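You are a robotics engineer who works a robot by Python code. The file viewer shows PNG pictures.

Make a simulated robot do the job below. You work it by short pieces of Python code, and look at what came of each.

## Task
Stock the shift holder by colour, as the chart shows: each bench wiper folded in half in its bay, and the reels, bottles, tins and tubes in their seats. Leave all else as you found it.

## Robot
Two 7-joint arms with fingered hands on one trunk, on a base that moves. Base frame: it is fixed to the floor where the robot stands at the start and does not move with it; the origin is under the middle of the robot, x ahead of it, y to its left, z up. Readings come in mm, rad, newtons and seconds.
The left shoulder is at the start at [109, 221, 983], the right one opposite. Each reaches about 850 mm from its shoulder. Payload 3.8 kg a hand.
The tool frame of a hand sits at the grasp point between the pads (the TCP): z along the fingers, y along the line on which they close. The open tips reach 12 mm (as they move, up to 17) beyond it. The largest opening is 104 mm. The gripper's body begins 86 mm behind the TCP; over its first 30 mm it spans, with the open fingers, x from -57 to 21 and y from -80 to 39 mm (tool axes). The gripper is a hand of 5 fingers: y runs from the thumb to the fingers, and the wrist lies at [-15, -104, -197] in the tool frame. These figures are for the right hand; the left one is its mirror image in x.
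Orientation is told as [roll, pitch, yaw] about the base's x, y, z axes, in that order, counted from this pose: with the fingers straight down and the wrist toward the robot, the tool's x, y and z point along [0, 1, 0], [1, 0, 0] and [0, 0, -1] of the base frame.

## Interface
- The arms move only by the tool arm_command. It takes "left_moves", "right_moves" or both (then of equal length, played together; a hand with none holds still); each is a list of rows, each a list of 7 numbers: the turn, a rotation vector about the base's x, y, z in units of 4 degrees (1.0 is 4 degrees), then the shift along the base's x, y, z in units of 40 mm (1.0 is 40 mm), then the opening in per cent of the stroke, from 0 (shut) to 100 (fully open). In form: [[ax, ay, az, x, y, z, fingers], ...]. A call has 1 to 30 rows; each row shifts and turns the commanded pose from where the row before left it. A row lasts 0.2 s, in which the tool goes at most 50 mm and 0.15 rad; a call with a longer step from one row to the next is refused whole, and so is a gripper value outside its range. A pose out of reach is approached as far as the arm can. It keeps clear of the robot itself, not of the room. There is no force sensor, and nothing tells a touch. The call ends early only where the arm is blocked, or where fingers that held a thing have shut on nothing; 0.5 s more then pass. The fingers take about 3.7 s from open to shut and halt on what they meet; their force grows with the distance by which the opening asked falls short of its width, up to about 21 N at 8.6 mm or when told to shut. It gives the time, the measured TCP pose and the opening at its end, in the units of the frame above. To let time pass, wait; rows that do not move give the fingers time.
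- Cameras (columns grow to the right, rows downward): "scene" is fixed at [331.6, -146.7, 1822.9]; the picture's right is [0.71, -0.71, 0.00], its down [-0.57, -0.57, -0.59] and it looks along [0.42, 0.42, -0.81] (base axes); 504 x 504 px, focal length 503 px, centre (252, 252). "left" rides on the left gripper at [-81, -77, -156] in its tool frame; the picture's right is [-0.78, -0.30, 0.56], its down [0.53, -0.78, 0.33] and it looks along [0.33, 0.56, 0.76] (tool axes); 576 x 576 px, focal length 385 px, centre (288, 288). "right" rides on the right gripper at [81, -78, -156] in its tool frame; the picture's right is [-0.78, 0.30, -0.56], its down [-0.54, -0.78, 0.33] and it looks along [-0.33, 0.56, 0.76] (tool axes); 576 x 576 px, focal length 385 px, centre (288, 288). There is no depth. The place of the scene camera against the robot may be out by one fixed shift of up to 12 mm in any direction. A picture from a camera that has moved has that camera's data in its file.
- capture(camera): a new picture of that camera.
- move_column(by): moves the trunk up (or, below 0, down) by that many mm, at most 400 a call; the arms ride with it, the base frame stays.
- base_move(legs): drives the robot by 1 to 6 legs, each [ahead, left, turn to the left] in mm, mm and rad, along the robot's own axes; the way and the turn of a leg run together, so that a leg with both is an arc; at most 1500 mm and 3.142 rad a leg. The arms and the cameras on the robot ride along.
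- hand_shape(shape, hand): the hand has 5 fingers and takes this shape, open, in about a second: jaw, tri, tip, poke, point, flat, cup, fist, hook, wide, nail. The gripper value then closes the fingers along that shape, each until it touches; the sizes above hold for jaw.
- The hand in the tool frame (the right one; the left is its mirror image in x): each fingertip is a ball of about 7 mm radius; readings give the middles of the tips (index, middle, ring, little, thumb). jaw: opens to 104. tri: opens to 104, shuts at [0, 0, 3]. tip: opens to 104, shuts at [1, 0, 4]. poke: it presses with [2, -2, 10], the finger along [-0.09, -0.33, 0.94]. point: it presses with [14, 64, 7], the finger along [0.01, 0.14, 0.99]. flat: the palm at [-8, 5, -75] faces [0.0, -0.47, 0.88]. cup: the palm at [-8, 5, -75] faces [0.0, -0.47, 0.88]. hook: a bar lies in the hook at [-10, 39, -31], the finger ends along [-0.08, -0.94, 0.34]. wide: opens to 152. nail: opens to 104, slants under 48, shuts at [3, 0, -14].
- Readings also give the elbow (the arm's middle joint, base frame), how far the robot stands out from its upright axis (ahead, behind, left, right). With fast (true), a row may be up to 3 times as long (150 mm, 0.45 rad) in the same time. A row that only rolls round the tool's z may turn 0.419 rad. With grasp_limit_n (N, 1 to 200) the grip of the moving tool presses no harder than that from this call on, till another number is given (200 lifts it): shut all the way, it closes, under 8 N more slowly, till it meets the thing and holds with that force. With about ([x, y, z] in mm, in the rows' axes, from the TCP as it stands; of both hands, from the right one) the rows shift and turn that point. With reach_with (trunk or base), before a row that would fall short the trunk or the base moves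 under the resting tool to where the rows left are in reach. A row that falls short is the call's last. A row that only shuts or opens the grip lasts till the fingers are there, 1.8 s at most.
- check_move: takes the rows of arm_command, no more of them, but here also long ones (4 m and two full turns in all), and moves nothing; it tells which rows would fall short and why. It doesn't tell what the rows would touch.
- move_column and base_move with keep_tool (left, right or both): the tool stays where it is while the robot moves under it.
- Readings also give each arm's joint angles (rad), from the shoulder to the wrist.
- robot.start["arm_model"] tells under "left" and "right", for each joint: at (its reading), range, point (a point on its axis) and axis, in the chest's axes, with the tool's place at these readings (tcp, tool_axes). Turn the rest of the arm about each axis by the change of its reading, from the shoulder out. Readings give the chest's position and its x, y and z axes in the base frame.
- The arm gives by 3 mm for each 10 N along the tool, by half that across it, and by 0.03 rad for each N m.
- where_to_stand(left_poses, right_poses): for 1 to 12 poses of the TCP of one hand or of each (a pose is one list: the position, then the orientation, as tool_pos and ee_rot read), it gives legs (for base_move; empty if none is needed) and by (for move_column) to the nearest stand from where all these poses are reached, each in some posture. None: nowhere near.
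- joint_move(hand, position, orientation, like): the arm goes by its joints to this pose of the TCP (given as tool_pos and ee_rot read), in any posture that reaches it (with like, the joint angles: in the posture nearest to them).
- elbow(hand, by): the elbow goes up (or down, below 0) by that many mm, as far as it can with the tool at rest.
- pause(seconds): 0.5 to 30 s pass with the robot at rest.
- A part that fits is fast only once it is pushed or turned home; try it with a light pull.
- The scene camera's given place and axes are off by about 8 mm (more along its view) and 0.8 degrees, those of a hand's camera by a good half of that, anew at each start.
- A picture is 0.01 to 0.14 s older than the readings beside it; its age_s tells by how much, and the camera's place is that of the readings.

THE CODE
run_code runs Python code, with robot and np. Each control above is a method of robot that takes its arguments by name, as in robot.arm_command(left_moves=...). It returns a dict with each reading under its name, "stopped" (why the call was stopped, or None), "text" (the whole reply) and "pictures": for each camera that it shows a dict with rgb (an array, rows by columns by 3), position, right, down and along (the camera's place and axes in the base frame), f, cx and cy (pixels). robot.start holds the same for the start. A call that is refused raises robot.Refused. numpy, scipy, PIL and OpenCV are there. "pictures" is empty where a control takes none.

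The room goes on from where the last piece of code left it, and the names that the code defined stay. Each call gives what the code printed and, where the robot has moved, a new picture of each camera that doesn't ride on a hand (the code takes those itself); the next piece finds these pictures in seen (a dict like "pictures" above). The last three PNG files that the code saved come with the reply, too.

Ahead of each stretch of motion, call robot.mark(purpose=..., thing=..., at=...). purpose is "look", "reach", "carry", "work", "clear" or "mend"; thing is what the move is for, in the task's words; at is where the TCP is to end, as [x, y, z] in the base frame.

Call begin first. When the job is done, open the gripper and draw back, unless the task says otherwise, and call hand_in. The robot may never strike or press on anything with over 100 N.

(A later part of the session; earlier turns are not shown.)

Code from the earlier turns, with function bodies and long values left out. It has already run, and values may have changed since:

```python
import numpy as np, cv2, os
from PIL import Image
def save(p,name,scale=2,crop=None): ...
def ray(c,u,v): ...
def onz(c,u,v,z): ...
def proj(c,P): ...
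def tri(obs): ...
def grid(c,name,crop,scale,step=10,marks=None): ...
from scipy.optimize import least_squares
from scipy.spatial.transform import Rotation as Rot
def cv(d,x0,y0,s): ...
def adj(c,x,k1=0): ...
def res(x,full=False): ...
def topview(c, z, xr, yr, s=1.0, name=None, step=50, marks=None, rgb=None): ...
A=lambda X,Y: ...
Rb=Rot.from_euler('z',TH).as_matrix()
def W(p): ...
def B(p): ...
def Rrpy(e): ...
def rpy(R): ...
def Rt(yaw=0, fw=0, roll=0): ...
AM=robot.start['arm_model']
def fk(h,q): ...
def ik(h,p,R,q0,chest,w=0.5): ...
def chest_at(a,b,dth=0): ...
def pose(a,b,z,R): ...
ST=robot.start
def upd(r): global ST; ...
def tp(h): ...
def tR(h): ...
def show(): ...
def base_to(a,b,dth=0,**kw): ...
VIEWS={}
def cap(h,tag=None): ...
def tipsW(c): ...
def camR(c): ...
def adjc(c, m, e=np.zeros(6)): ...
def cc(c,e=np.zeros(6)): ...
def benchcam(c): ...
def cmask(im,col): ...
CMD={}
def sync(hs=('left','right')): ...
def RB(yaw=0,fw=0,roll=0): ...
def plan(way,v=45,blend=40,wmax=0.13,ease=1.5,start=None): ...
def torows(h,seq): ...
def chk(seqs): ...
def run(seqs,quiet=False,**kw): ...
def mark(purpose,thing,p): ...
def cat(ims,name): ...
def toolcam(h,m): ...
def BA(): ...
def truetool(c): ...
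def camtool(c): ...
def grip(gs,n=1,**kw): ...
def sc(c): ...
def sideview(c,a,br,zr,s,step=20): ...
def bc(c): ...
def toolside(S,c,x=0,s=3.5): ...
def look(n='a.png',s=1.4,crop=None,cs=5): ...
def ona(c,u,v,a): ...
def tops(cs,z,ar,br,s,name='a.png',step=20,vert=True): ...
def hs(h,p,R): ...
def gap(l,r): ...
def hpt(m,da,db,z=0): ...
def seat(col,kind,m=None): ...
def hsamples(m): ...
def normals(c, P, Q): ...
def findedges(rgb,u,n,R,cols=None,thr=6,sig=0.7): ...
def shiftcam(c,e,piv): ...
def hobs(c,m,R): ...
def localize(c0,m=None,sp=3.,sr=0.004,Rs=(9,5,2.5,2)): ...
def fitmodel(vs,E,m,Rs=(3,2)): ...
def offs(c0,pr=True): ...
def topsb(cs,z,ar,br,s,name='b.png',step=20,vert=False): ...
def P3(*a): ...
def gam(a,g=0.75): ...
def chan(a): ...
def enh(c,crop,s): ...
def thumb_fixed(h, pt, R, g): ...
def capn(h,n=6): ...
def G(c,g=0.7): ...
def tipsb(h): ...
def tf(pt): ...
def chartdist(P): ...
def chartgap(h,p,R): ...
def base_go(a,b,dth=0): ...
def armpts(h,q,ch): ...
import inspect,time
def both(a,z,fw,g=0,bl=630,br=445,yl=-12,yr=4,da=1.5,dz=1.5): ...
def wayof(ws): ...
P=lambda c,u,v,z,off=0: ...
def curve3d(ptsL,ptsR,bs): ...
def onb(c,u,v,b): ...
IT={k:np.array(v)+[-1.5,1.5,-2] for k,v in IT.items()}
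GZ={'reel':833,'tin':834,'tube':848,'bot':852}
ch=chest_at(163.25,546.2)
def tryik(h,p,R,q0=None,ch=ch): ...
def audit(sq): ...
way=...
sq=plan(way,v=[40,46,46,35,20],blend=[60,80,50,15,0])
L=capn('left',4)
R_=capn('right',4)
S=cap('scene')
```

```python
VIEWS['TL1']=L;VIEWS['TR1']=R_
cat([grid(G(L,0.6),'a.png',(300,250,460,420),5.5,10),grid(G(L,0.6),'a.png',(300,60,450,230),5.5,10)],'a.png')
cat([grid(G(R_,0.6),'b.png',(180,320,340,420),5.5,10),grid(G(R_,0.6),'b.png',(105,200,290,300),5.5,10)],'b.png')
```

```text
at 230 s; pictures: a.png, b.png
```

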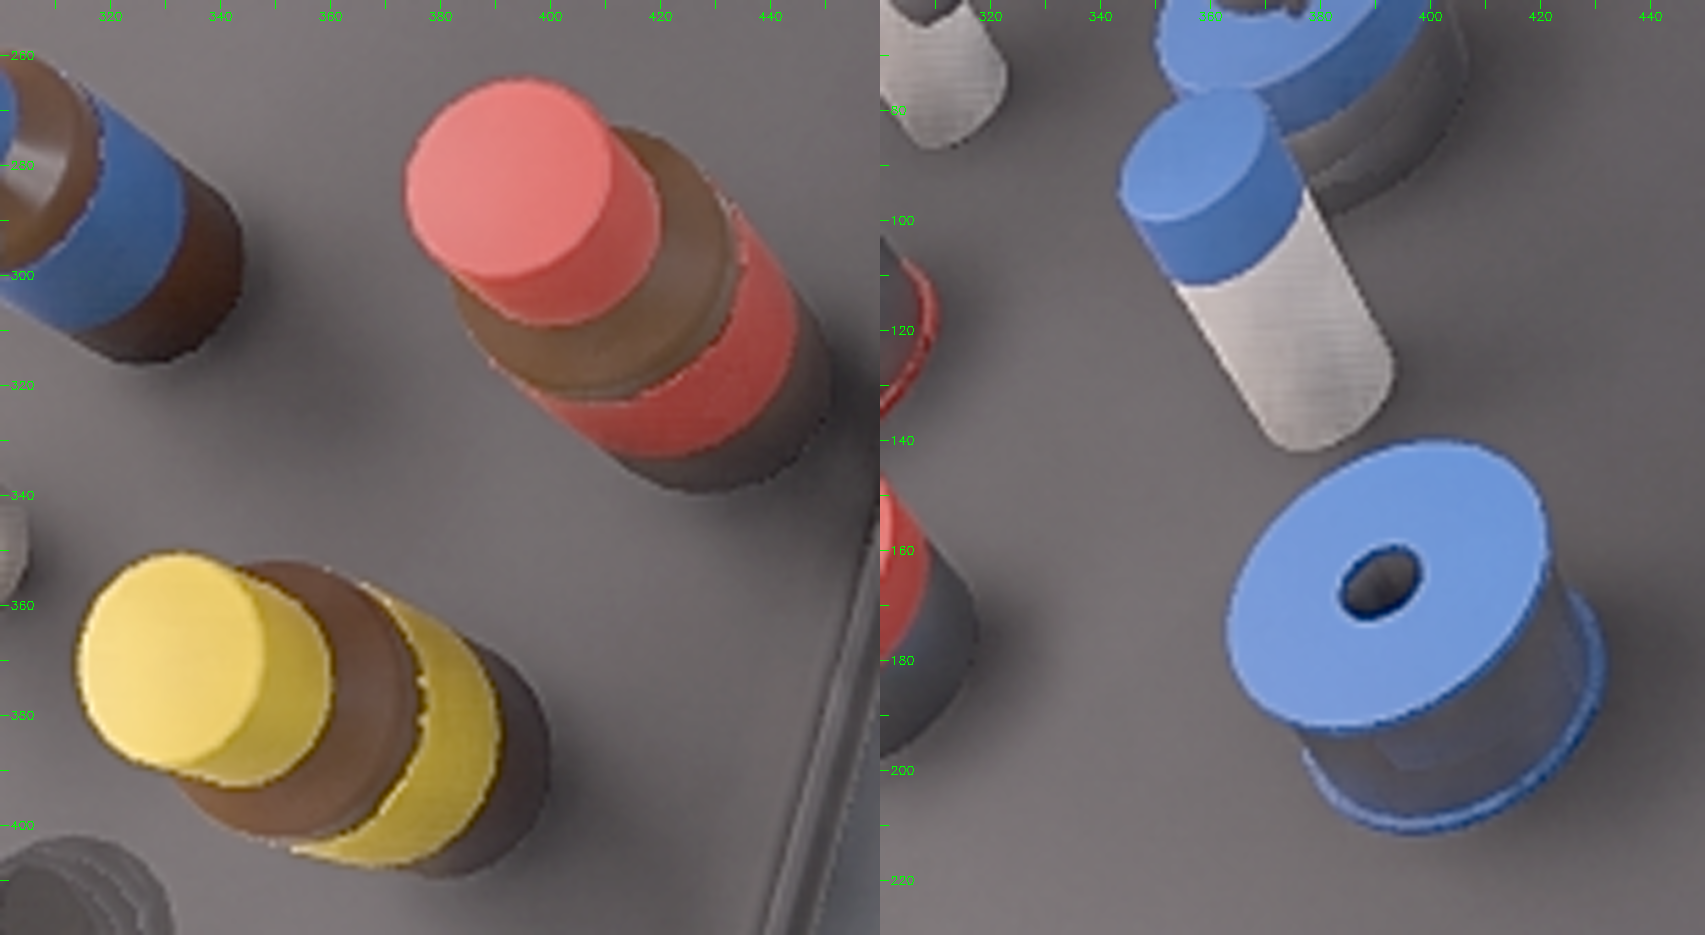

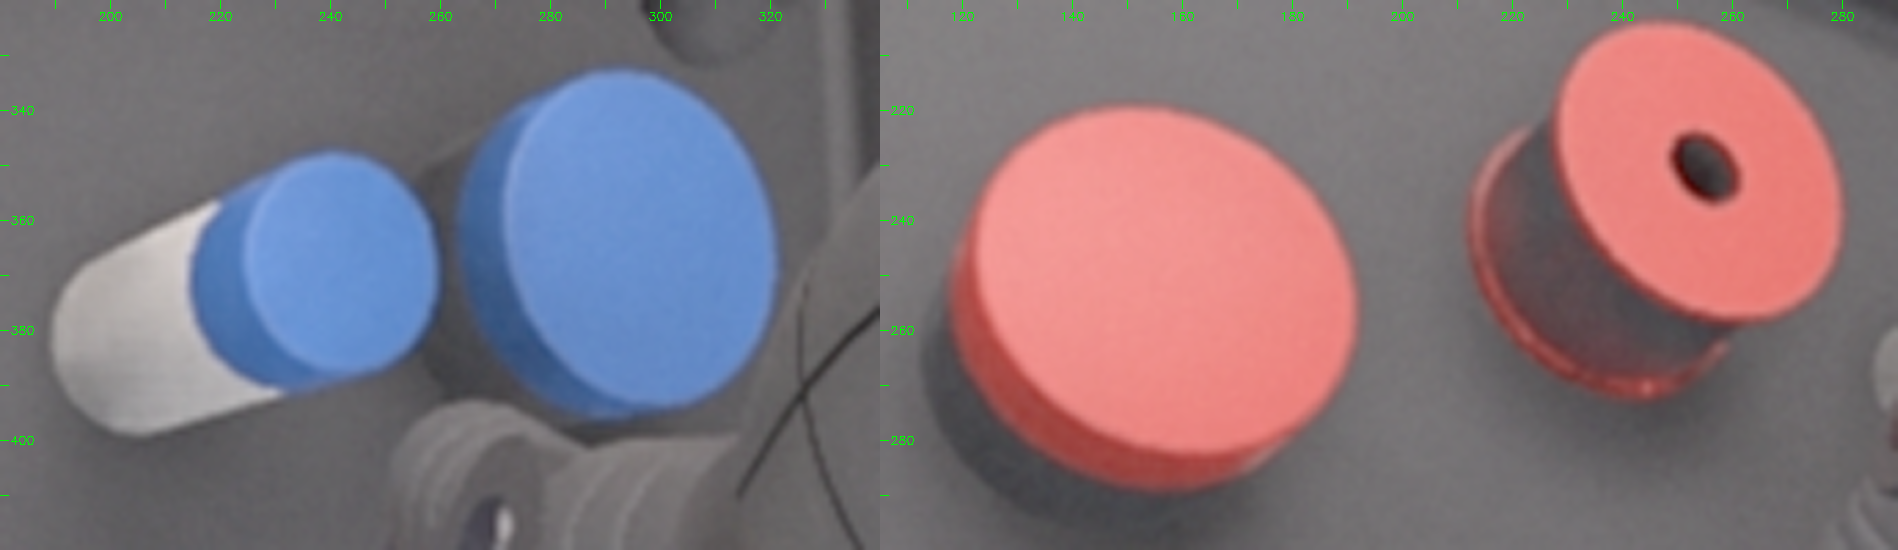

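```python
SH={'tube':dict(h=55,rc=10.5,zc=40,rb=10.3),'bot':dict(h=75,rc=10,zc=60,rl=14.7,z1=16,z2=44,rb=14.5),'tin':dict(h=32,rc=22,zc=22,rb=20.5),'reel':dict(h=31,rc=22,ri=5,zf=2.5)}
def feats(kind,s):
    if kind=='tube': return [('top',s['h'],s['rc']),('near',s['zc'],s['rc']),('near',0,s['rb']),('sil',s['zc']+2,s['h']-2,s['rc']),('sil',3,s['zc']-4,s['rb'])]
    if kind=='bot': return [('top',s['h'],s['rc']),('near',s['zc'],s['rc']),('near',s['z1'],s['rl']),('near',s['z2'],s['rl']),('near',0,s['rb']),('sil',s['zc']+2,s['h']-2,s['rc']),('sil',s['z1']+2,s['z2']-2,s['rl'])]
    if kind=='tin': return [('top',s['h'],s['rc']),('near',s['zc'],s['rc']),('near',0,s['rb'])]
    if kind=='reel': return [('far',s['h'],s['rc']),('near',s['h']-s['zf'],s['rc']),('top',s['h'],s['ri']),('near',0,s['rc'])]
def ipts(c,kind,s,P0,tilt=(0,0),fs=None):
    u=np.array([tilt[0],tilt[1],1.]);u/=np.linalg.norm(u); d=c['position']-P0; e1=d-u*(d@u); D=np.linalg.norm(e1); e1/=D; e2=np.cross(u,e1)
    P=[];T=[];tag=[]
    for j,f in enumerate(feats(kind,s)):
        if fs is not None and j not in fs: continue
        r=f[-1]; th=np.arccos(min(r/D,.999))
        if f[0]=='sil':
            z=np.linspace(f[1],f[2],7)
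            for sg in(1,-1):
                P.append(P0+z[:,None]*u+r*(np.cos(th)*e1+sg*np.sin(th)*e2)); T.append(np.tile(u,(7,1))); tag+=[j]*7
            continue
        t={'top':np.linspace(0,2*np.pi,40,endpoint=False),'near':np.linspace(-th+.12,th-.12,20),'far':np.linspace(th+.1,2*np.pi-th-.1,26)}[f[0]]
        P.append(P0+f[1]*u+r*(np.cos(t)[:,None]*e1+np.sin(t)[:,None]*e2)); T.append(-np.sin(t)[:,None]*e1+np.cos(t)[:,None]*e2); tag+=[j]*len(t)
    return np.vstack(P),np.vstack(T),np.array(tag)
def iobs(c,kind,s,P0,R,tilt=(0,0),fs=None,thr=5):
    P,T,tag=ipts(c,kind,s,P0,tilt,fs); u=proj(c,P); t=proj(c,P+T*.1)-u; t/=np.linalg.norm(t,axis=1)[:,None]; n=np.c_[-t[:,1],t[:,0]]
    e,good=findedges(c['rgb'],u,n,R,None,thr); return np.where(good)[0],e,n
def draw(c,items,name,crop=None,sc=4,g=0.6,pad=14):
    pts=np.vstack([proj(c,ipts(c,*it)[0]) for it in items])
    if crop is None: crop=(max(0,int(pts[:,0].min())-pad),max(0,int(pts[:,1].min())-pad),min(c['rgb'].shape[1],int(pts[:,0].max())+pad),min(c['rgb'].shape[0],int(pts[:,1].max())+pad))
    return grid(G(c,g),name,crop,sc,10,pts)
def hcat(ims,name):
    H=max(i.shape[0] for i in ims); Image.fromarray(np.hstack([np.pad(i,((0,H-i.shape[0]),(0,0),(0,0))) for i in ims])).save(name)
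POS={k:np.array([v[0],v[1]]) for k,v in IT.items()}; ZF=804.
S=capn('scene',6)
V={'L':(bc(VIEWS['TL1']),['ybot','rbot','rtube','btube','breel','rtin','rreel'],B(VIEWS['TL1']['tp'])),
   'R':(bc(VIEWS['TR1']),['btube','btin','breel','rtin','rreel','ytin'],B(VIEWS['TR1']['tp'])),
   'S':(bc(S),['yreel','ytin','rreel','ytube','btin','ybot','rbot'],np.array([650,170,830.]))}
hcat([draw(V[k][0],[(n[1:],SH[n[1:]],np.r_[POS[n],ZF]) for n in V[k][1]],'a.png',sc=2.5 if k!='S' else 3) for k in 'LRS'],'a.png')
```

```text
at 230 s; pictures: none, as the robot has not moved
```

```python
print(Image.open('a.png').size)
for k,nm in zip('LRS','abc'): print(draw(V[k][0],[(n[1:],SH[n[1:]],np.r_[POS[n],ZF]) for n in V[k][1]],nm+'.png',sc=3 if k!='S' else 4).shape)
```

```text
(2035, 942)
(1083, 708, 3)
(1131, 1011, 3)
(664, 804, 3)
at 230 s; pictures: a.png, b.png, c.png
```

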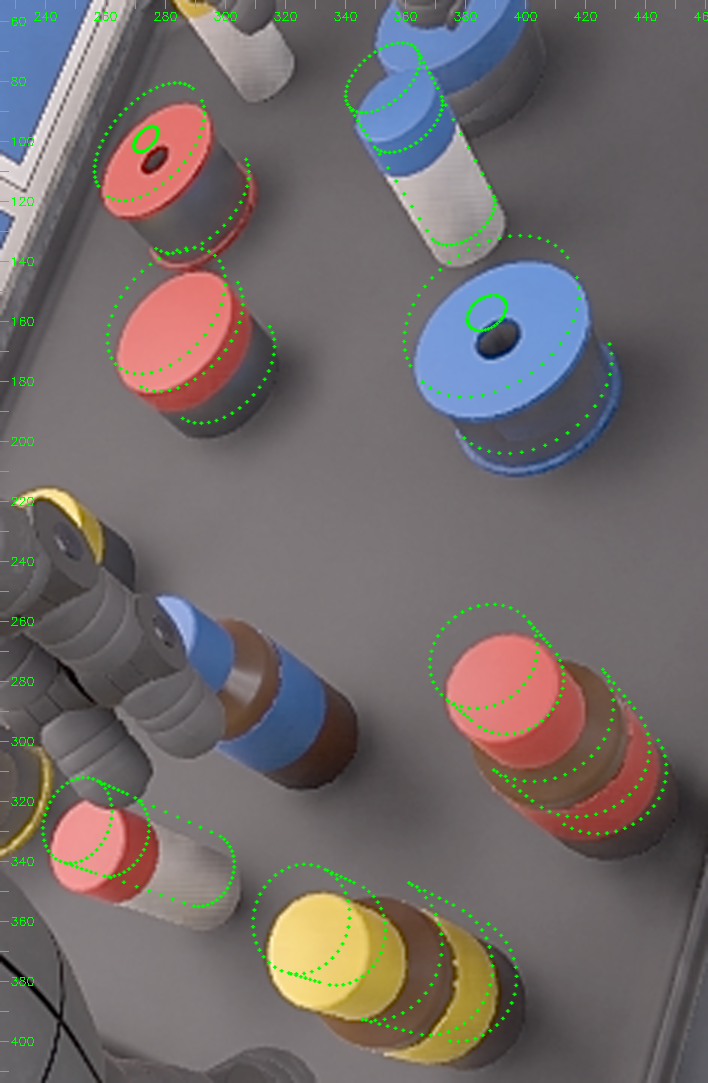

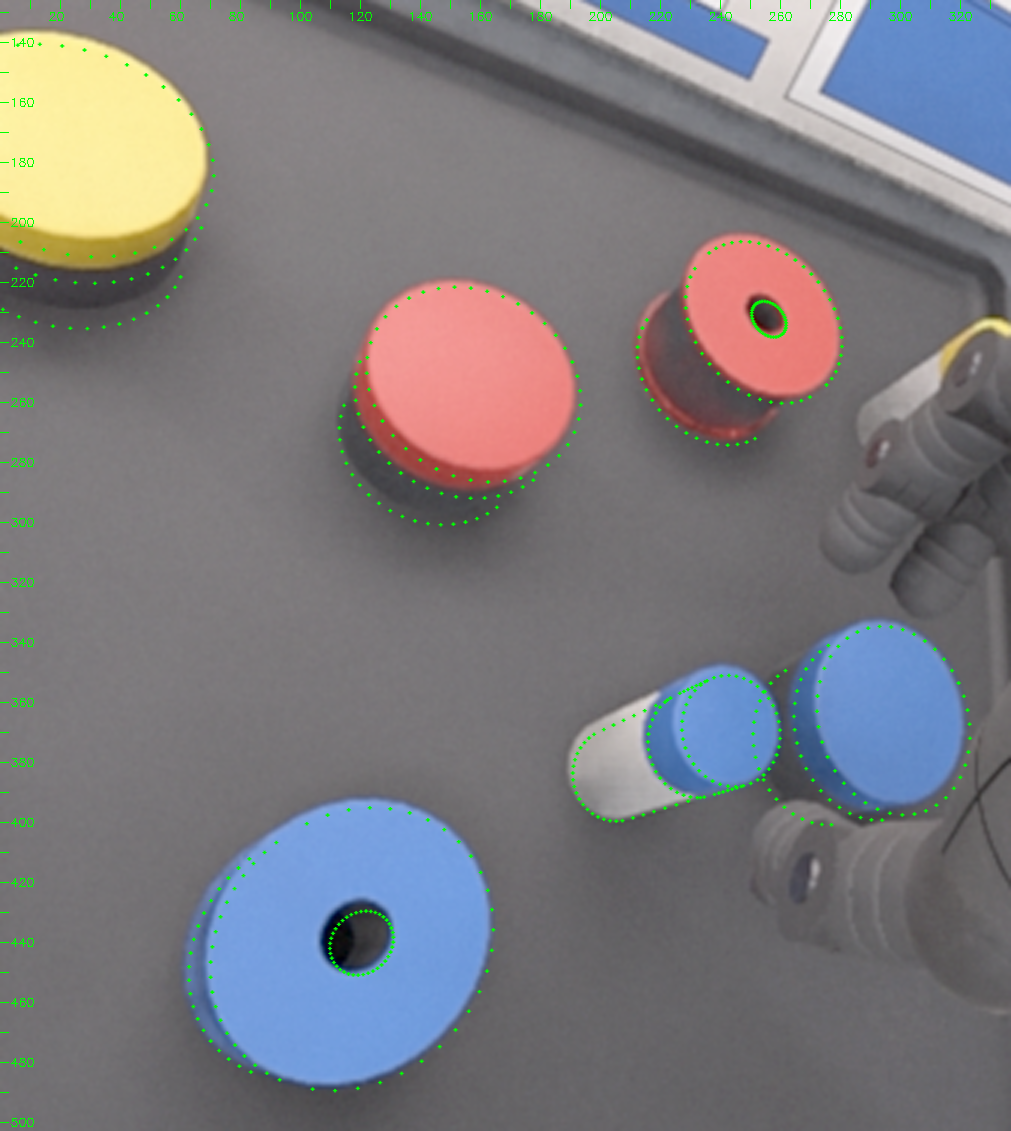

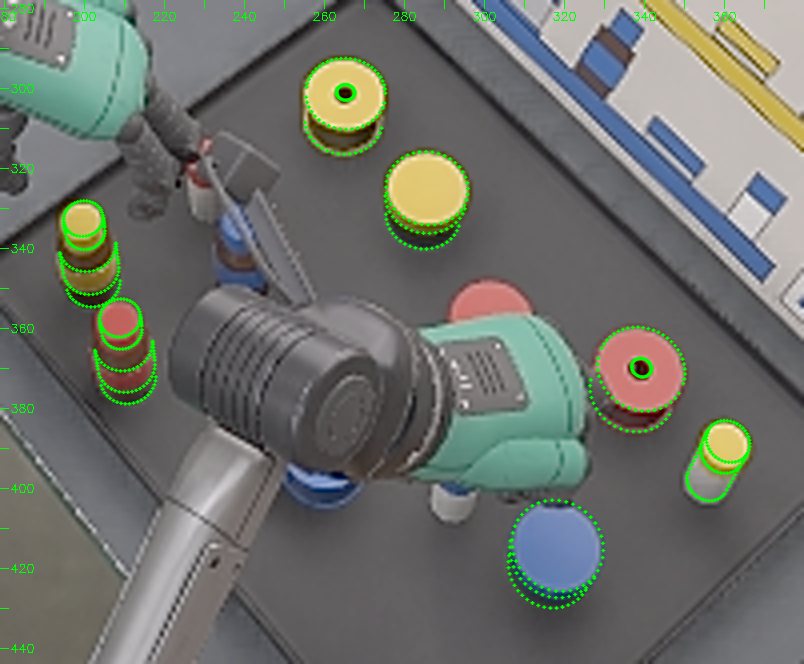

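```python
E={'L':np.zeros(6),'R':np.zeros(6),'S':np.zeros(6)}
def initcam(k,obs):
    c,_,piv=V[k]
    f=lambda e:np.r_[np.concatenate([proj(shiftcam(c,e,piv),np.r_[POS[n],ZF+SH[n[1:]]['h']])-uv for n,uv in obs.items()])/1.0,e[:3]/4,e[3:]/0.005]
    s=least_squares(f,np.zeros(6),x_scale=[1,1,1,.003,.003,.003]); print(k,s.x,s.fun[:-6]); return s.x
E['L']=initcam('L',{'ybot':(331,370),'rbot':(392.5,282),'rtube':(254,335),'btube':(357,88),'breel':(391,166),'rtin':(285,163),'rreel':(276.5,106)})
E['R']=initcam('R',{'btube':(242,368),'btin':(296,364),'breel':(118.5,438),'rtin':(157,250),'rreel':(255,231)})
names=list(POS); shk=[(k,p) for k in SH for p in SH[k]]; SH0={k:dict(v) for k,v in SH.items()}; POS0={k:v.copy() for k,v in POS.items()}
def pack(): return np.r_[np.concatenate([POS[n] for n in names]),[SH[k][p] for k,p in shk],ZF,E['L'],E['R'],E['S']]
def unpack(x):
    P={n:x[2*i:2*i+2] for i,n in enumerate(names)}; j=24; S_={k:{} for k in SH}
    for i,(k,p) in enumerate(shk): S_[k][p]=x[j+i]
    j+=len(shk); return P,S_,x[j],{'L':x[j+1:j+7],'R':x[j+7:j+13],'S':x[j+13:j+19]}
x=pack()
for Rr in (4,3,2,1.5):
    P_,S_,zf,E_=unpack(x); ob=[]
    for k,(c,its,piv) in V.items():
        cc_=shiftcam(c,E_[k],piv)
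        for n in its:
            fs=None if k!='S' else ([0,2,3] if n[1:]=='reel' else [0,2,4] if n[1:]=='tube' else [0])
            ob.append((k,n,fs)+iobs(cc_,n[1:],S_[n[1:]],np.r_[P_[n],zf],Rr if k!='S' else 1.5,fs=fs))
    def f(x):
        P_,S_,zf,E_=unpack(x); cs={k:shiftcam(V[k][0],E_[k],V[k][2]) for k in V}; r=[]
        for k,n,fs,i,e,nn in ob:
            r.append(((proj(cs[k],ipts(cs[k],n[1:],S_[n[1:]],np.r_[P_[n],zf],fs=fs)[0][i])-e[i])*nn[i]).sum(1)/0.5)
        r+=[np.concatenate([P_[n]-POS0[n] for n in names])/1.5,np.array([S_[k][p]-SH0[k][p] for k,p in shk])/2,[(zf-804)/.3]]
        for k in 'LR': r+=[E_[k][:3]/3,E_[k][3:]/0.004]
        r+=[E_['S'][:3]/.3,E_['S'][3:]/0.0005]
        return np.concatenate(r)
    xs=np.ones(len(x)); 
    for o in (3,9,15): xs[24+len(shk)+1+o:24+len(shk)+1+o+3]=.003
    s=least_squares(f,x,loss='cauchy',f_scale=1.0,x_scale=xs); x=s.x
    print(Rr,np.median(abs(s.fun))*.5)
POS,SH,ZF,E=unpack(x); POS={k:v.copy() for k,v in POS.items()}
print({k:v.round(1) for k,v in POS.items()}); print({k:{p:round(float(v),2) for p,v in d.items()} for k,d in SH.items()},ZF)
for k in E: print(k,E[k][:3],np.degrees(E[k][3:]))
for k,nm in zip('LR','ab'): draw(shiftcam(V[k][0],E[k],V[k][2]),[(n[1:],SH[n[1:]],np.r_[POS[n],ZF]) for n in V[k][1]],nm+'.png',sc=3.5)
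```

```text
L [ 3.61 -4.19  3.55 -0.    0.   -0.  ] [-0.05 -0.16 -0.61  0.54  0.99 -0.32 -0.21 -0.7   0.64 -0.17 -1.45  0.45  0.63  0.02]
R [-0.92 -1.42  0.04 -0.    0.    0.  ] [-0.2  -0.63  0.91 -0.29 -0.69  0.01  0.58  1.27 -0.33 -0.36]
4 0.13805730552541165
3 0.1306020971536015
2 0.13006963105879937
1.5 0.12661792339825306
{'yreel': array([738.9, 298.4]), 'rreel': array([750.3,  80.7]), 'breel': array([601.4, 152.3]), 'ytin': array([735.6, 225.7]), 'rtin': array([710.6, 148.3]), 'btin': array([654.6,  42.4]), 'rtube': array([648.7, 305. ]), 'btube': array([639.9,  97.1]), 'ytube': array([745.7,  22.2]), 'bbot': array([633.5, 256.5]), 'ybot': array([569.5, 309. ]), 'rbot': array([551.3, 253.5])}
{'tube': {'h': 52.82, 'rc': 11.29, 'zc': 39.25, 'rb': 11.15}, 'bot': {'h': 73.09, 'rc': 10.36, 'zc': 56.57, 'rl': 15.28, 'z1': 20.31, 'z2': 44.13, 'rb': 15.0}, 'tin': {'h': 30.0, 'rc': 21.29, 'zc': 18.69, 'rb': 20.54}, 'reel': {'h': 29.38, 'rc': 22.19, 'ri': 5.61, 'zf': 0.21}} 803.949130279283
L [ 2.07 -3.56  2.56] [-0.44  0.29 -0.02]
R [-1.62 -1.16 -1.58] [-0.01  0.18  0.05]
S [0.42 0.02 0.05] [-0.  0. -0.]
at 230 s; pictures: a.png, b.png
```

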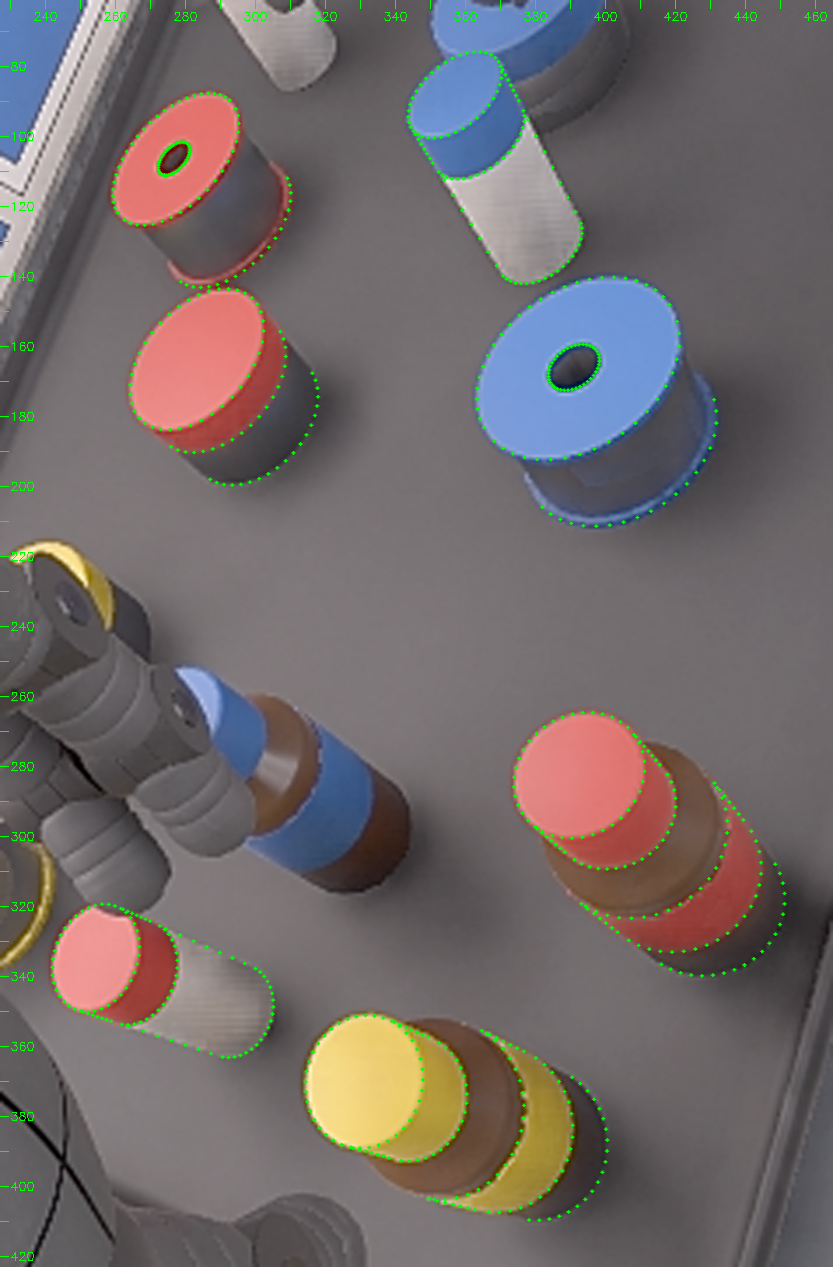

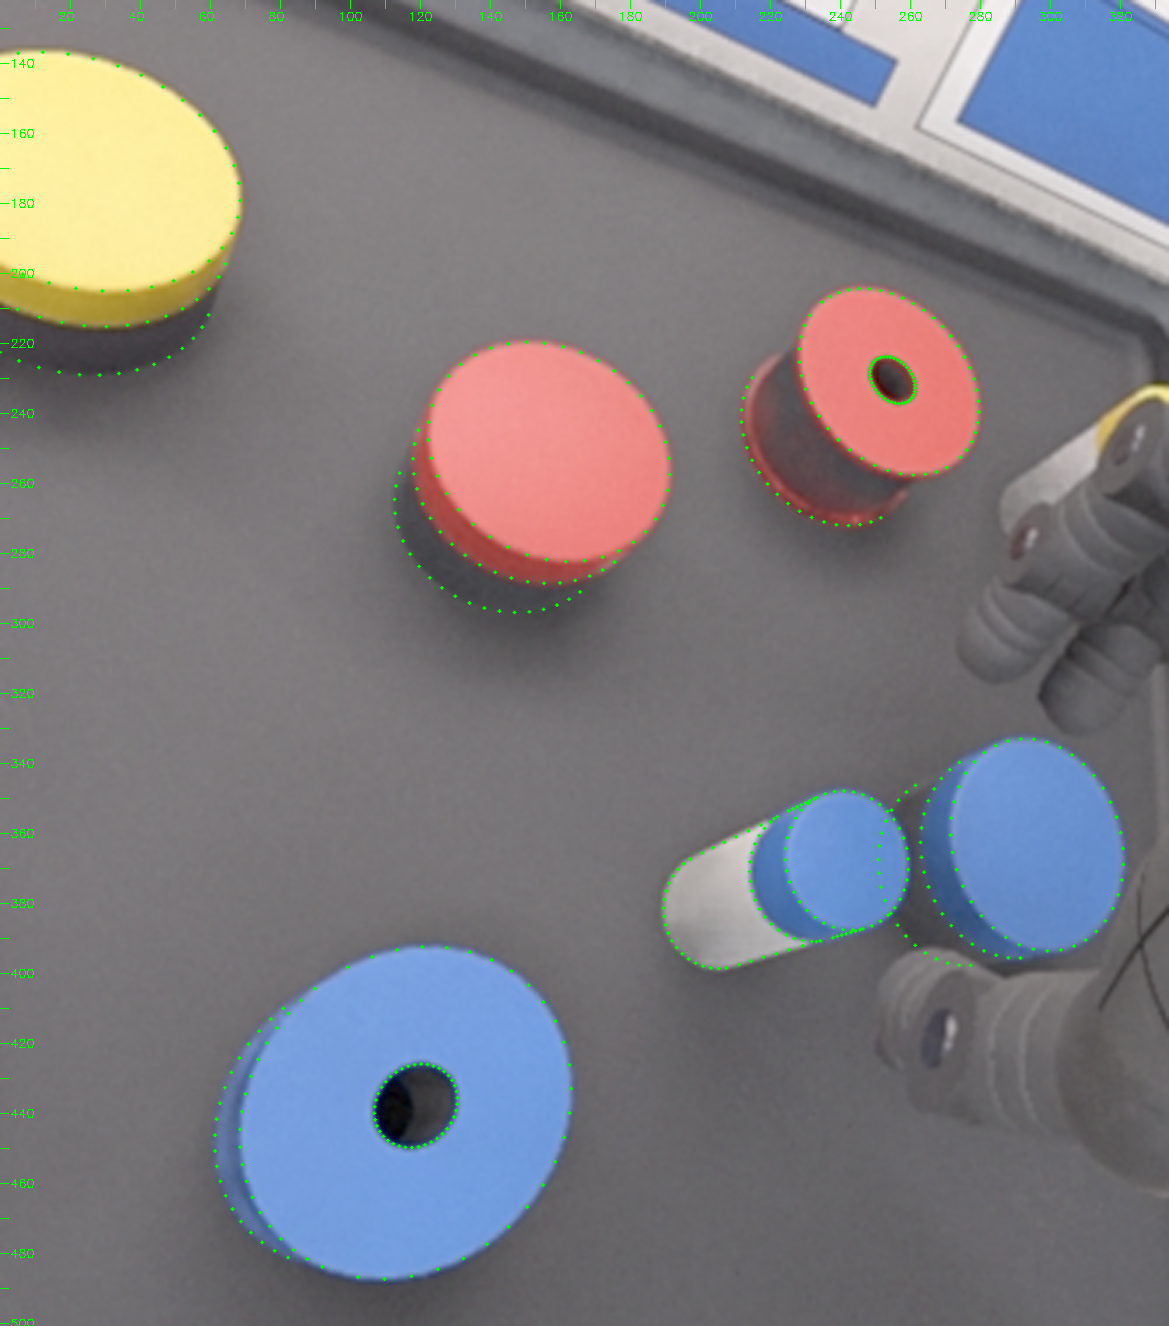

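```python
SH['reel']['zf']=0.3
HG={'bot':38,'tube':34,'tin':26.3,'reel':17}   # height of the fingertip middles above the item's foot
def locT(c0,its,e0=None,Rs=(6,3,2,1.5),pr=True):
    c=bc(c0); piv=B(c0['tp']); e=np.zeros(6) if e0 is None else np.array(e0,float); em=e.copy()
    for Rr in Rs:
        ob=[(n,)+iobs(shiftcam(c,e,piv),n[1:],SH[n[1:]],np.r_[POS[n],ZF],Rr) for n in its]
        def f(e):
            k=shiftcam(c,e,piv)
            return np.concatenate([((proj(k,ipts(k,n[1:],SH[n[1:]],np.r_[POS[n],ZF])[0][i])-ee[i])*nn[i]).sum(1)/.5 for n,i,ee,nn in ob]+[(e[:3]-em[:3])/3,(e[3:]-em[3:])/.004])
        s=least_squares(f,e,loss='cauchy',f_scale=max(1,Rr/3),x_scale=[1,1,1,.003,.003,.003]); e=s.x
    k=shiftcam(c,e,piv); p,R=truetool(k)
    if pr: print(c0['cam'],'e',e[:3],np.degrees(e[3:]),'n',len(s.fun)-6,'med',round(float(np.median(abs(s.fun))*.5),2),'true',p,'true-told',p-piv)
    return k,p,R,e
def fititem(c,kind,P0,tilt=(0,0),sp=(3,3,.3),st=1e-4,Rs=(4,2.5,1.5),fs=None,mask=None):
    x0=np.r_[P0,tilt]; x=x0.copy(); sg=np.r_[sp,st,st]
    for Rr in Rs:
        i,ee,nn=iobs(c,kind,SH[kind],x[:3],Rr,x[3:],fs)
        if mask is not None: i=i[~mask(ee[i])]
        f=lambda x:np.r_[((proj(c,ipts(c,kind,SH[kind],x[:3],x[3:],fs)[0][i])-ee[i])*nn[i]).sum(1)/.5,3*(x-x0)/sg]
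        s=least_squares(f,x,loss='cauchy',f_scale=max(1,Rr/3),x_scale=[1,1,1,.01,.01]); x=s.x
    return x[:3],x[3:],(len(i),round(float(np.median(abs(s.fun[:-5]))*.5),2))
def graspgoal(h,k,n):
    p,R=truetool(k); P,_,q=fititem(k,n[1:],np.r_[POS[n],ZF]); 
    want=P+[0,0,HG[n[1:]]]-R@np.array([0,0.3,3.7]); print(n,P,q,'move',want-p); return want-p
kL,pL,RL,eL=locT(VIEWS['TL1'],V['L'][1],E['L']); kR,pR,RR,eR=locT(VIEWS['TR1'],V['R'][1],E['R'])
dL=graspgoal('left',kL,'ybot'); dR=graspgoal('right',kR,'btube')
for h,k in (('left',kL),('right',kR)):
    p,R=truetool(k); print(h,np.degrees(rpy(R)))
gl=CMD['left'][0]+dL; gr=CMD['right'][0]+dR
way={'left':[(gl+[0,0,45],None,46),(gl,None,38)],'right':[(gr+[0,0,34],None,38),(gr,None,30)]}
sq=plan(way,v=[20,16],blend=10); audit(sq)
```

```text
left e [ 2.08 -3.55  2.56] [-0.44  0.3  -0.02] n 777 med 0.13 true [572.48 307.88 917.12] true-told [1.37 0.03 1.02]
right e [-1.61 -1.16 -1.57] [-0.01  0.18  0.05] n 507 med 0.13 true [639.35  92.63 895.17] true-told [-0.8  -3.84 -0.43]
ybot [569.48 309.04 803.96] (146, 0.17) move [ -3.18   1.38 -71.47]
btube [639.85  97.14 803.97] (107, 0.11) move [  0.21   4.64 -53.5 ]
left [ -0.46   0.24 -44.51]
right [ -0.29  -0.16 -19.94]
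min hand gap 77.2 0 min chart gap 178.7 5
6 rows: ['every row is in reach']
at 230 s; pictures: scene
```

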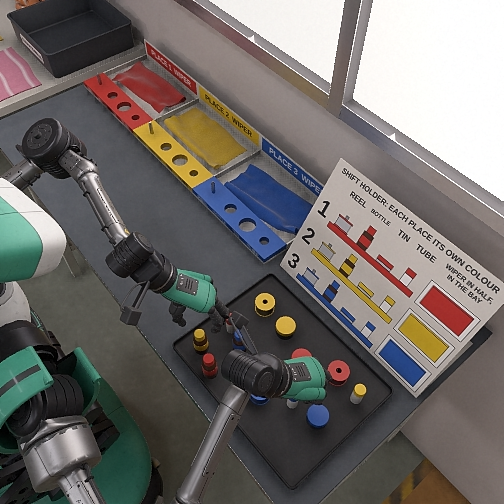

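```python
mark('reach','yellow bottle and blue tube',gl)
run(sq)
L=capn('left',3);R_=capn('right',3)
kL,pL,RL,eL=locT(L,['ybot','rbot','btube','breel'],eL); kR,pR,RR,eR=locT(R_,['btube','breel','rtin','rreel'],eR)
dL=graspgoal('left',kL,'ybot'); dR=graspgoal('right',kR,'btube')
def tipmarks(h,k):
    p,R=truetool(k); return p+np.array(ST[h+'_fingertips'])[[0,1,4]]@R.T
def showhand(h,k,its,crop,sc=3.3):
    pts=[proj(k,ipts(k,*it)[0]) for it in its]
    for t in tipmarks(h,k):
        d=t-k['position'];d/=np.linalg.norm(d);e1=np.cross(d,[0,0,1]);e1/=np.linalg.norm(e1);e2=np.cross(d,e1);a=np.linspace(0,6.28,16)
        pts.append(proj(k,t+7*(np.cos(a)[:,None]*e1+np.sin(a)[:,None]*e2)))
    return grid(G(k,0.6),'t.png',crop,sc,10,np.vstack(pts))
CL=(210,250,490,500); CR=(86,250,366,500)
hcat([showhand('left',kL,[('bot',SH['bot'],np.r_[POS['ybot'],ZF])],CL),showhand('right',kR,[('tube',SH['tube'],np.r_[POS['btube'],ZF])],CR)],'a.png')
import os; os.remove('t.png')
```

```text
NOTE ["left joints allow a turn about the tool's z of: [1.92, -1.047]", "right joints allow a turn about the tool's z of: [5.585, -0.349]"]
left at [568.04 309.35 844.5 ] err [ 0.72 -0.53 -0.03] rot [0.12 0.12 0.12] w 39.3 t 232.0
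right at [640.37 101.12 842.6 ] err [-0.34 -1.02  0.1 ] rot [-0.16  0.06  0.16] w 31.2 t 232.0
left e [ 2.01 -3.69  1.73] [-0.46  0.28  0.01] n 433 med 0.22 true [569.02 309.12 844.82] true-told [ 0.99 -0.23  0.32]
right e [-1.72 -0.75 -1.85] [-0.06  0.21  0.05] n 389 med 0.15 true [639.71  97.78 841.93] true-told [-0.66 -3.33 -0.67]
ybot [569.52 309.08 803.95] (128, 0.32) move [0.32 0.19 0.82]
btube [639.82  97.16 804.  ] (104, 0.14) move [-0.18 -0.5  -0.24]
at 232 s; pictures: scene, a.png
```

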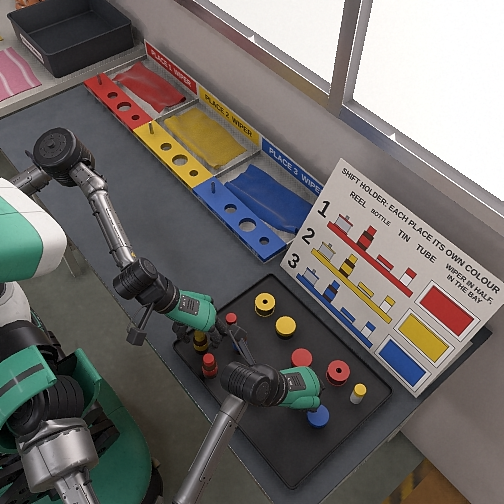

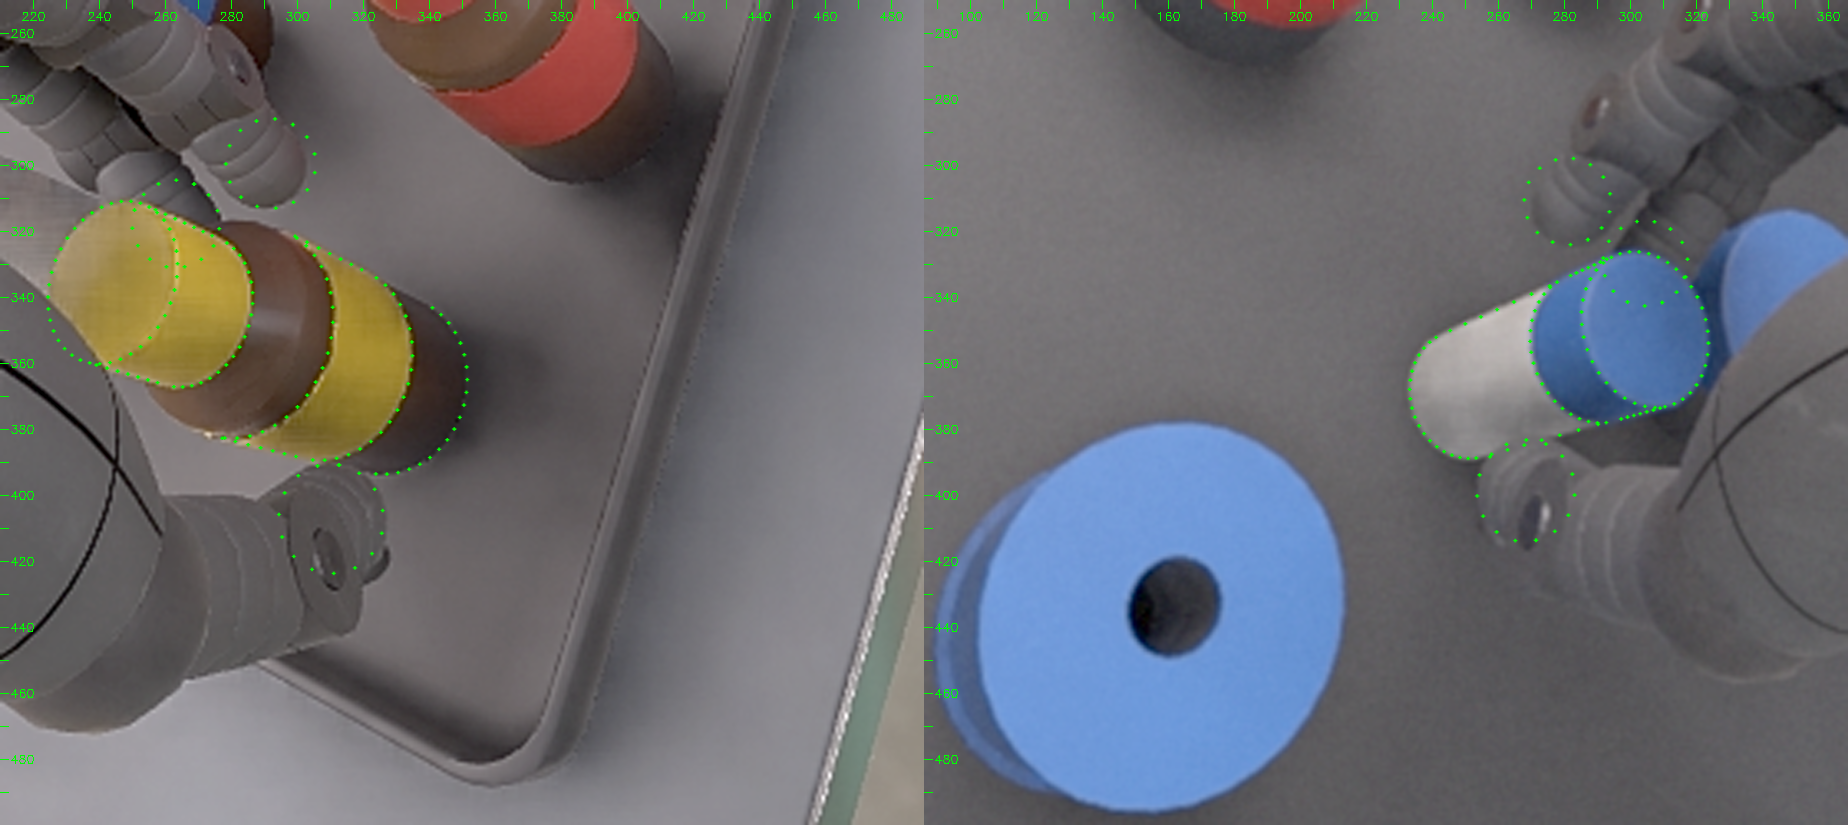

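```python
mark('reach','yellow bottle and blue tube',CMD['left'][0])
grip({'left':0,'right':0},1,grasp_limit_n=8)
print(ST['left_fingertips'],ST['right_fingertips'])
time.sleep(0.3)
L=capn('left',3);R_=capn('right',3)
kL,pL,RL,eL=locT(L,['rbot','btube','breel'],eL); kR,pR,RR,eR=locT(R_,['breel','rtin','rreel'],eR)
HOLD={}
def inhand(h,k,n,P0=None,tilt=(0,0),sp=(3,3,.3),st=0.1,pr=True,Rs=(5,3,2,1.5)):
    p,R=truetool(k); P,t,q=fititem(k,n[1:],np.r_[POS[n],ZF] if P0 is None else P0,tilt,sp,st,Rs); u=np.r_[t,1];u/=np.linalg.norm(u)
    HOLD[h]=dict(n=n,P=R.T@(P-p),u=R.T@u)
    if pr: print(n,'foot',P,'tilt deg',np.degrees(t),q,'in tool',HOLD[h]['P'],HOLD[h]['u'],'at tips',HOLD[h]['P']+HOLD[h]['u']*HG[n[1:]])
    return (n[1:],SH[n[1:]],P,t)
iL=inhand('left',kL,'ybot'); iR=inhand('right',kR,'btube')
def showhands(pairs,name='a.png',sc=3.3):
    hcat([showhand(h,k,its,CL if h=='left' else CR,sc) for h,k,its in pairs],name); os.remove('t.png')
showhands([('left',kL,[iL]),('right',kR,[iR])])
```

```text
NOTE ["left joints allow a turn about the tool's z of: [1.92, -1.047]", "right joints allow a turn about the tool's z of: [5.585, -0.349]"]
left at [568.04 309.35 845.  ] err [ 0.72 -0.53  0.47] rot [0.12 0.12 0.12] w 21.9 t 233.7
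right at [640.27 101.1  842.7 ] err [-0.44 -1.03  0.2 ] rot [-0.16  0.06  0.16] w 15.0 t 233.7
[[-9.6, 17.3, 5.1], [9.5, 17.7, 4.2], [24.9, -7.3, -60.4], [36.6, -8.3, -67.4], [-0.9, -21.5, 2.6]] [[8.7, 13.4, 4.8], [-8.8, 13.7, 2.8], [-25.2, -6.8, -60.5], [-36.3, -8.4, -66.4], [0.2, -16.0, 3.4]]
left e [ 1.94 -3.5   2.2 ] [-0.33  0.26  0.01] n 306 med 0.27 true [568.9  309.24 845.73] true-told [ 0.87 -0.11  0.73]
right e [-1.81 -0.78 -1.83] [-0.06  0.22  0.05] n 285 med 0.16 true [639.62  97.81 842.01] true-told [-0.65 -3.3  -0.69]
ybot foot [568.74 310.73 803.97] tilt deg [ 0.05 -0.36] (119, 0.24) in tool [ 1.26 -0.97 41.76] [-0.01  0.   -1.  ] at tips [ 0.84 -0.95  3.76]
btube foot [640.29  96.27 803.99] tilt deg [0.28 0.38] (99, 0.16) in tool [-1.02  1.07 38.03] [ 0.  0. -1.] at tips [-0.93  1.23  4.03]
at 234 s; pictures: scene, a.png
```

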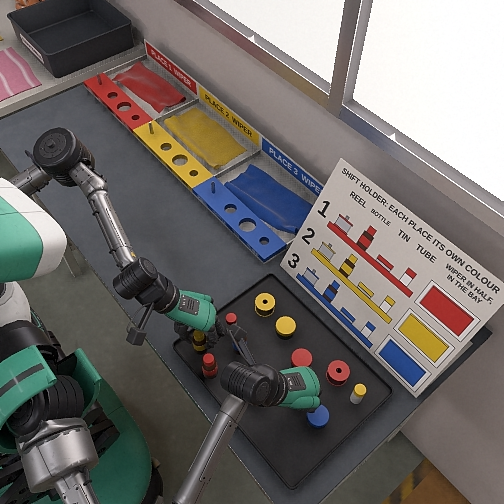

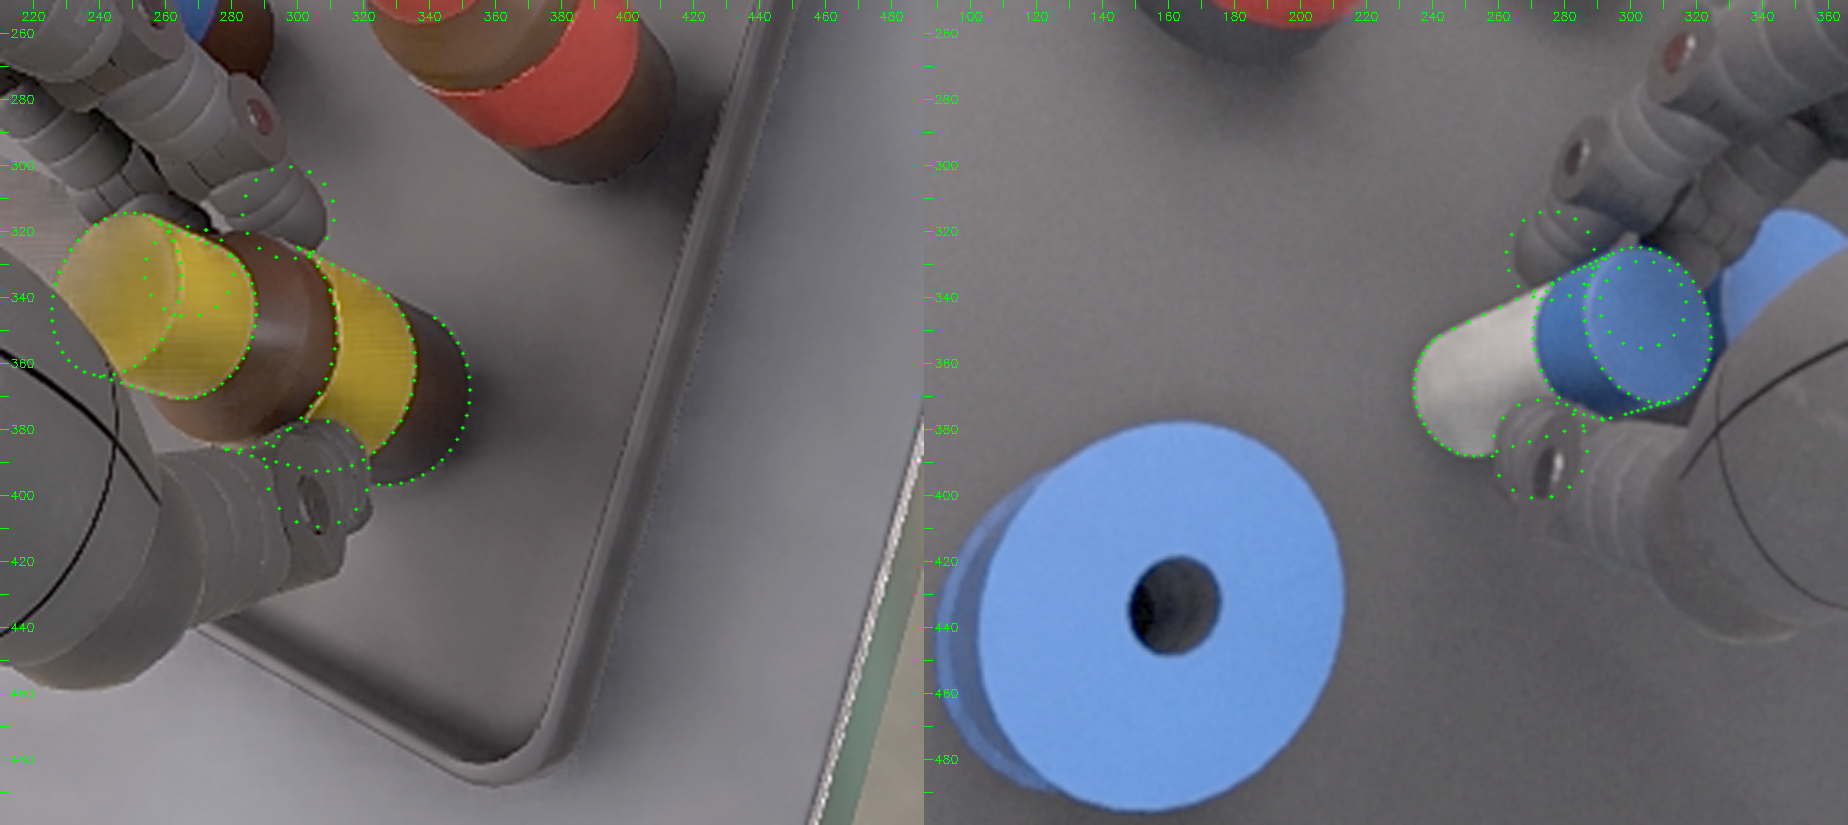

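```python
OFF={'left':np.array([-1,3,-1.4]),'right':np.array([.5,-2.7,1.8])}
def footz(n): return 863.5 if n[1:]=='reel' else 822.3
def hoverpose(h,yaw,above=8,off=None):
    n=HOLD[h]['n']; R=RB(yaw); u=R@HOLD[h]['u']; R=Rot.from_rotvec(np.cross(u,[0,0,1])).as_matrix()@R
    s=seat(n[0],n[1:]).copy(); s[2]=footz(n)+above
    return s-R@HOLD[h]['P']-(OFF[h] if off is None else off),R
pl,Rl=hoverpose('left',0); pr_,Rr_=hoverpose('right',3); print(pl,pr_)
l0=CMD['left'][0]; r0=CMD['right'][0]
way={'left':[(l0+[0,0,25],None,0),(l0+[-2,25,75],None,0),((700,640,925),RB(-20),0),(pl+[0,0,35],Rl,0),(pl,Rl,0)],
     'right':[(r0+[0,0,25],None,0),(r0+[8,10,85],None,0),((745,300,935),RB(-8),0),(pr_+[0,0,42],Rr_,0),(pr_,Rr_,0)]}
sq=plan(way,v=[15,30,46,42,16],blend=[10,30,100,22,0]); audit(sq)
def clearance(sq,skip=()):
    # least clearance of the held item and the fingertips to the standing items
    out={}
    for h,s in sq.items():
        best=(1e9,)
        for i,(p,R,g) in enumerate(s):
            p=p+OFF[h]; bs=[]
            if h in HOLD:
                n=HOLD[h]['n']; r=max(SH[n[1:]]['rc'],SH[n[1:]].get('rb',0)); f=p+R@HOLD[h]['P']; bs.append((f,r,f[2])); gg=r*2
            else: gg=g*1.04
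            m=-1 if h=='left' else 1
            for x,y,z,rr in [(9,gg/2+7,4,7),(-9,gg/2+7,4,7),(0,-gg/2-8,3,8),(0,gg/2+22,-20,14),(0,-gg/2-22,-18,12),(0,-gg/2-25,-45,16),(-25,-7,-55,8),(-36,-8,-62,8),(-35,15,-65,12)]:
                c=p+R@np.array([m*x,y,z]); bs.append((c,rr,c[2]-rr))
            for n,(xy,zt,r) in obstacles().items():
                if n in skip or any(n==v['n'] for v in HOLD.values()): continue
                for c,rr,zb in bs:
                    d=max(np.linalg.norm(c[:2]-xy)-rr-r,zb-zt)
                    if d<best[0]: best=(round(float(d),1),n,i)
        out[h]=best
    print('clearance',out)
DONE=set()
def obstacles():
    o={}
    for n in POS:
        k=n[1:]; r=max(SH[k]['rc'],SH[k].get('rb',0))
        o[n]=(seat(n[0],k)[:2],(822.3 if k=='reel' else 804.3)+SH[k]['h'],r) if n in DONE else (POS[n],ZF+SH[k]['h'],r)
    for c in 'byr': o[c+'pin']=(seat(c,'reel')[:2],862.2,4)
    return o
clearance(sq)
```

```text
[856.13 857.6  873.47] [851.2  438.05 866.52]
min hand gap 83.0 0 min chart gap 46.4 20
21 rows: ['every row is in reach']
clearance {'left': (21.9, 'bbot', 0), 'right': (14.1, 'btin', 0)}
at 234 s; pictures: scene
```

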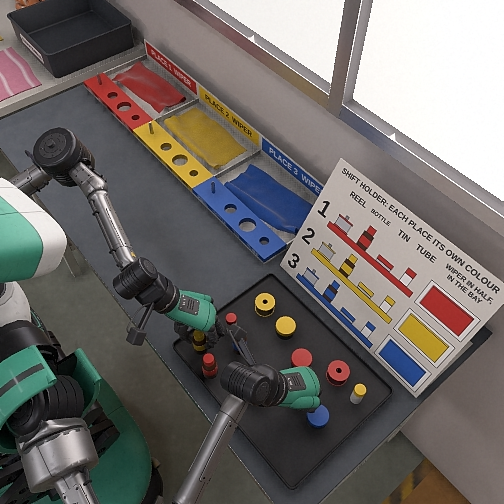

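```python
mark('carry','yellow bottle and blue tube',pl)
run(sq)
def athole(h,n=4,pr=True,st=0.05,sz=.3):
    c0=capn(h,n); k,e,q=localize(c0); p,R=truetool(k); H=HOLD[h]; u=R@H['u']
    H0=dict(H); it=inhand(h,k,H['n'],p+R@H['P'],u[:2]/u[2],sp=(3,3,sz),st=st,pr=pr)
    s=seat(H['n'][0],H['n'][1:])
    if pr: print(h,'loc',q,'true-told',p-B(c0['tp']),'slip',HOLD[h]['P']-H0['P'],'| foot-seat',it[2]-s)
    return c0,k,it
def holemarks(n):
    s=seat(n[0],n[1:]); r={'tube':12,'tin':22,'bot':16,'reel':4}[n[1:]]; a=np.linspace(0,2*np.pi,40,endpoint=False)
    return s+np.c_[r*np.cos(a),r*np.sin(a),0*a]
def showseat(k,it,n,sc=6,half=75):
    u=proj(k,it[2]+[0,0,8]).round().astype(int); crop=(u[0]-half,u[1]-half+5,u[0]+half,u[1]+half-5)
    im=grid(G(k,0.6),'t.png',crop,sc,10,proj(k,ipts(k,*it)[0])); os.remove('t.png'); im=np.ascontiguousarray(im)
    for m in proj(k,holemarks(n)): cv2.circle(im,(int(((m[0]-crop[0])*sc-.5)*16),int(((m[1]-crop[1])*sc-.5)*16)),20,(255,0,255),-1,cv2.LINE_AA,4)
    return im
time.sleep(0.3)
cl,kL,iL=athole('left'); cr,kR,iR=athole('right')
hcat([showseat(kL,iL,'ybot'),showseat(kR,iR,'btube')],'a.png')
cat([grid(cl,'b.png',(0,0,576,576),1.4,20),grid(cr,'b.png',(0,0,576,576),1.4,20)],'b.png')
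```

```text
NOTE ["left joints allow a turn about the tool's z of: [1.396, -1.92]", "right joints allow a turn about the tool's z of: [1.571, -0.524]"]
left at [857.18 857.31 872.8 ] err [ 1.05 -0.29 -0.67] rot [0.06 0.03 0.15] w 22.0 t 238.3
right at [850.99 437.52 866.6 ] err [-0.21 -0.53  0.08] rot [-0.15 -0.14 -0.15] w 16.5 t 238.3
ybot foot [853.63 862.13 828.81] tilt deg [ 1.02 -0.6 ] (124, 0.29) in tool [ 1.72 -1.34 41.74] [-0.03  0.01 -1.  ] at tips [ 0.73 -0.99  3.75]
left loc (299, 0.15) true-told [-1.85  3.76 -2.25] slip [ 0.46 -0.37 -0.02] | foot-seat [-0.55  0.73  6.51]
btube foot [852.75 431.07 830.72] tilt deg [1.36 1.21] (102, 0.15) in tool [-1.94  0.67 38.05] [ 0.01  0.03 -1.  ] at tips [-1.58  1.65  4.06]
right loc (155, 0.15) true-told [ 0.82 -4.19  2.14] slip [-0.92 -0.4   0.02] | foot-seat [-0.24 -3.43  8.42]
at 238 s; pictures: scene, a.png, b.png
```

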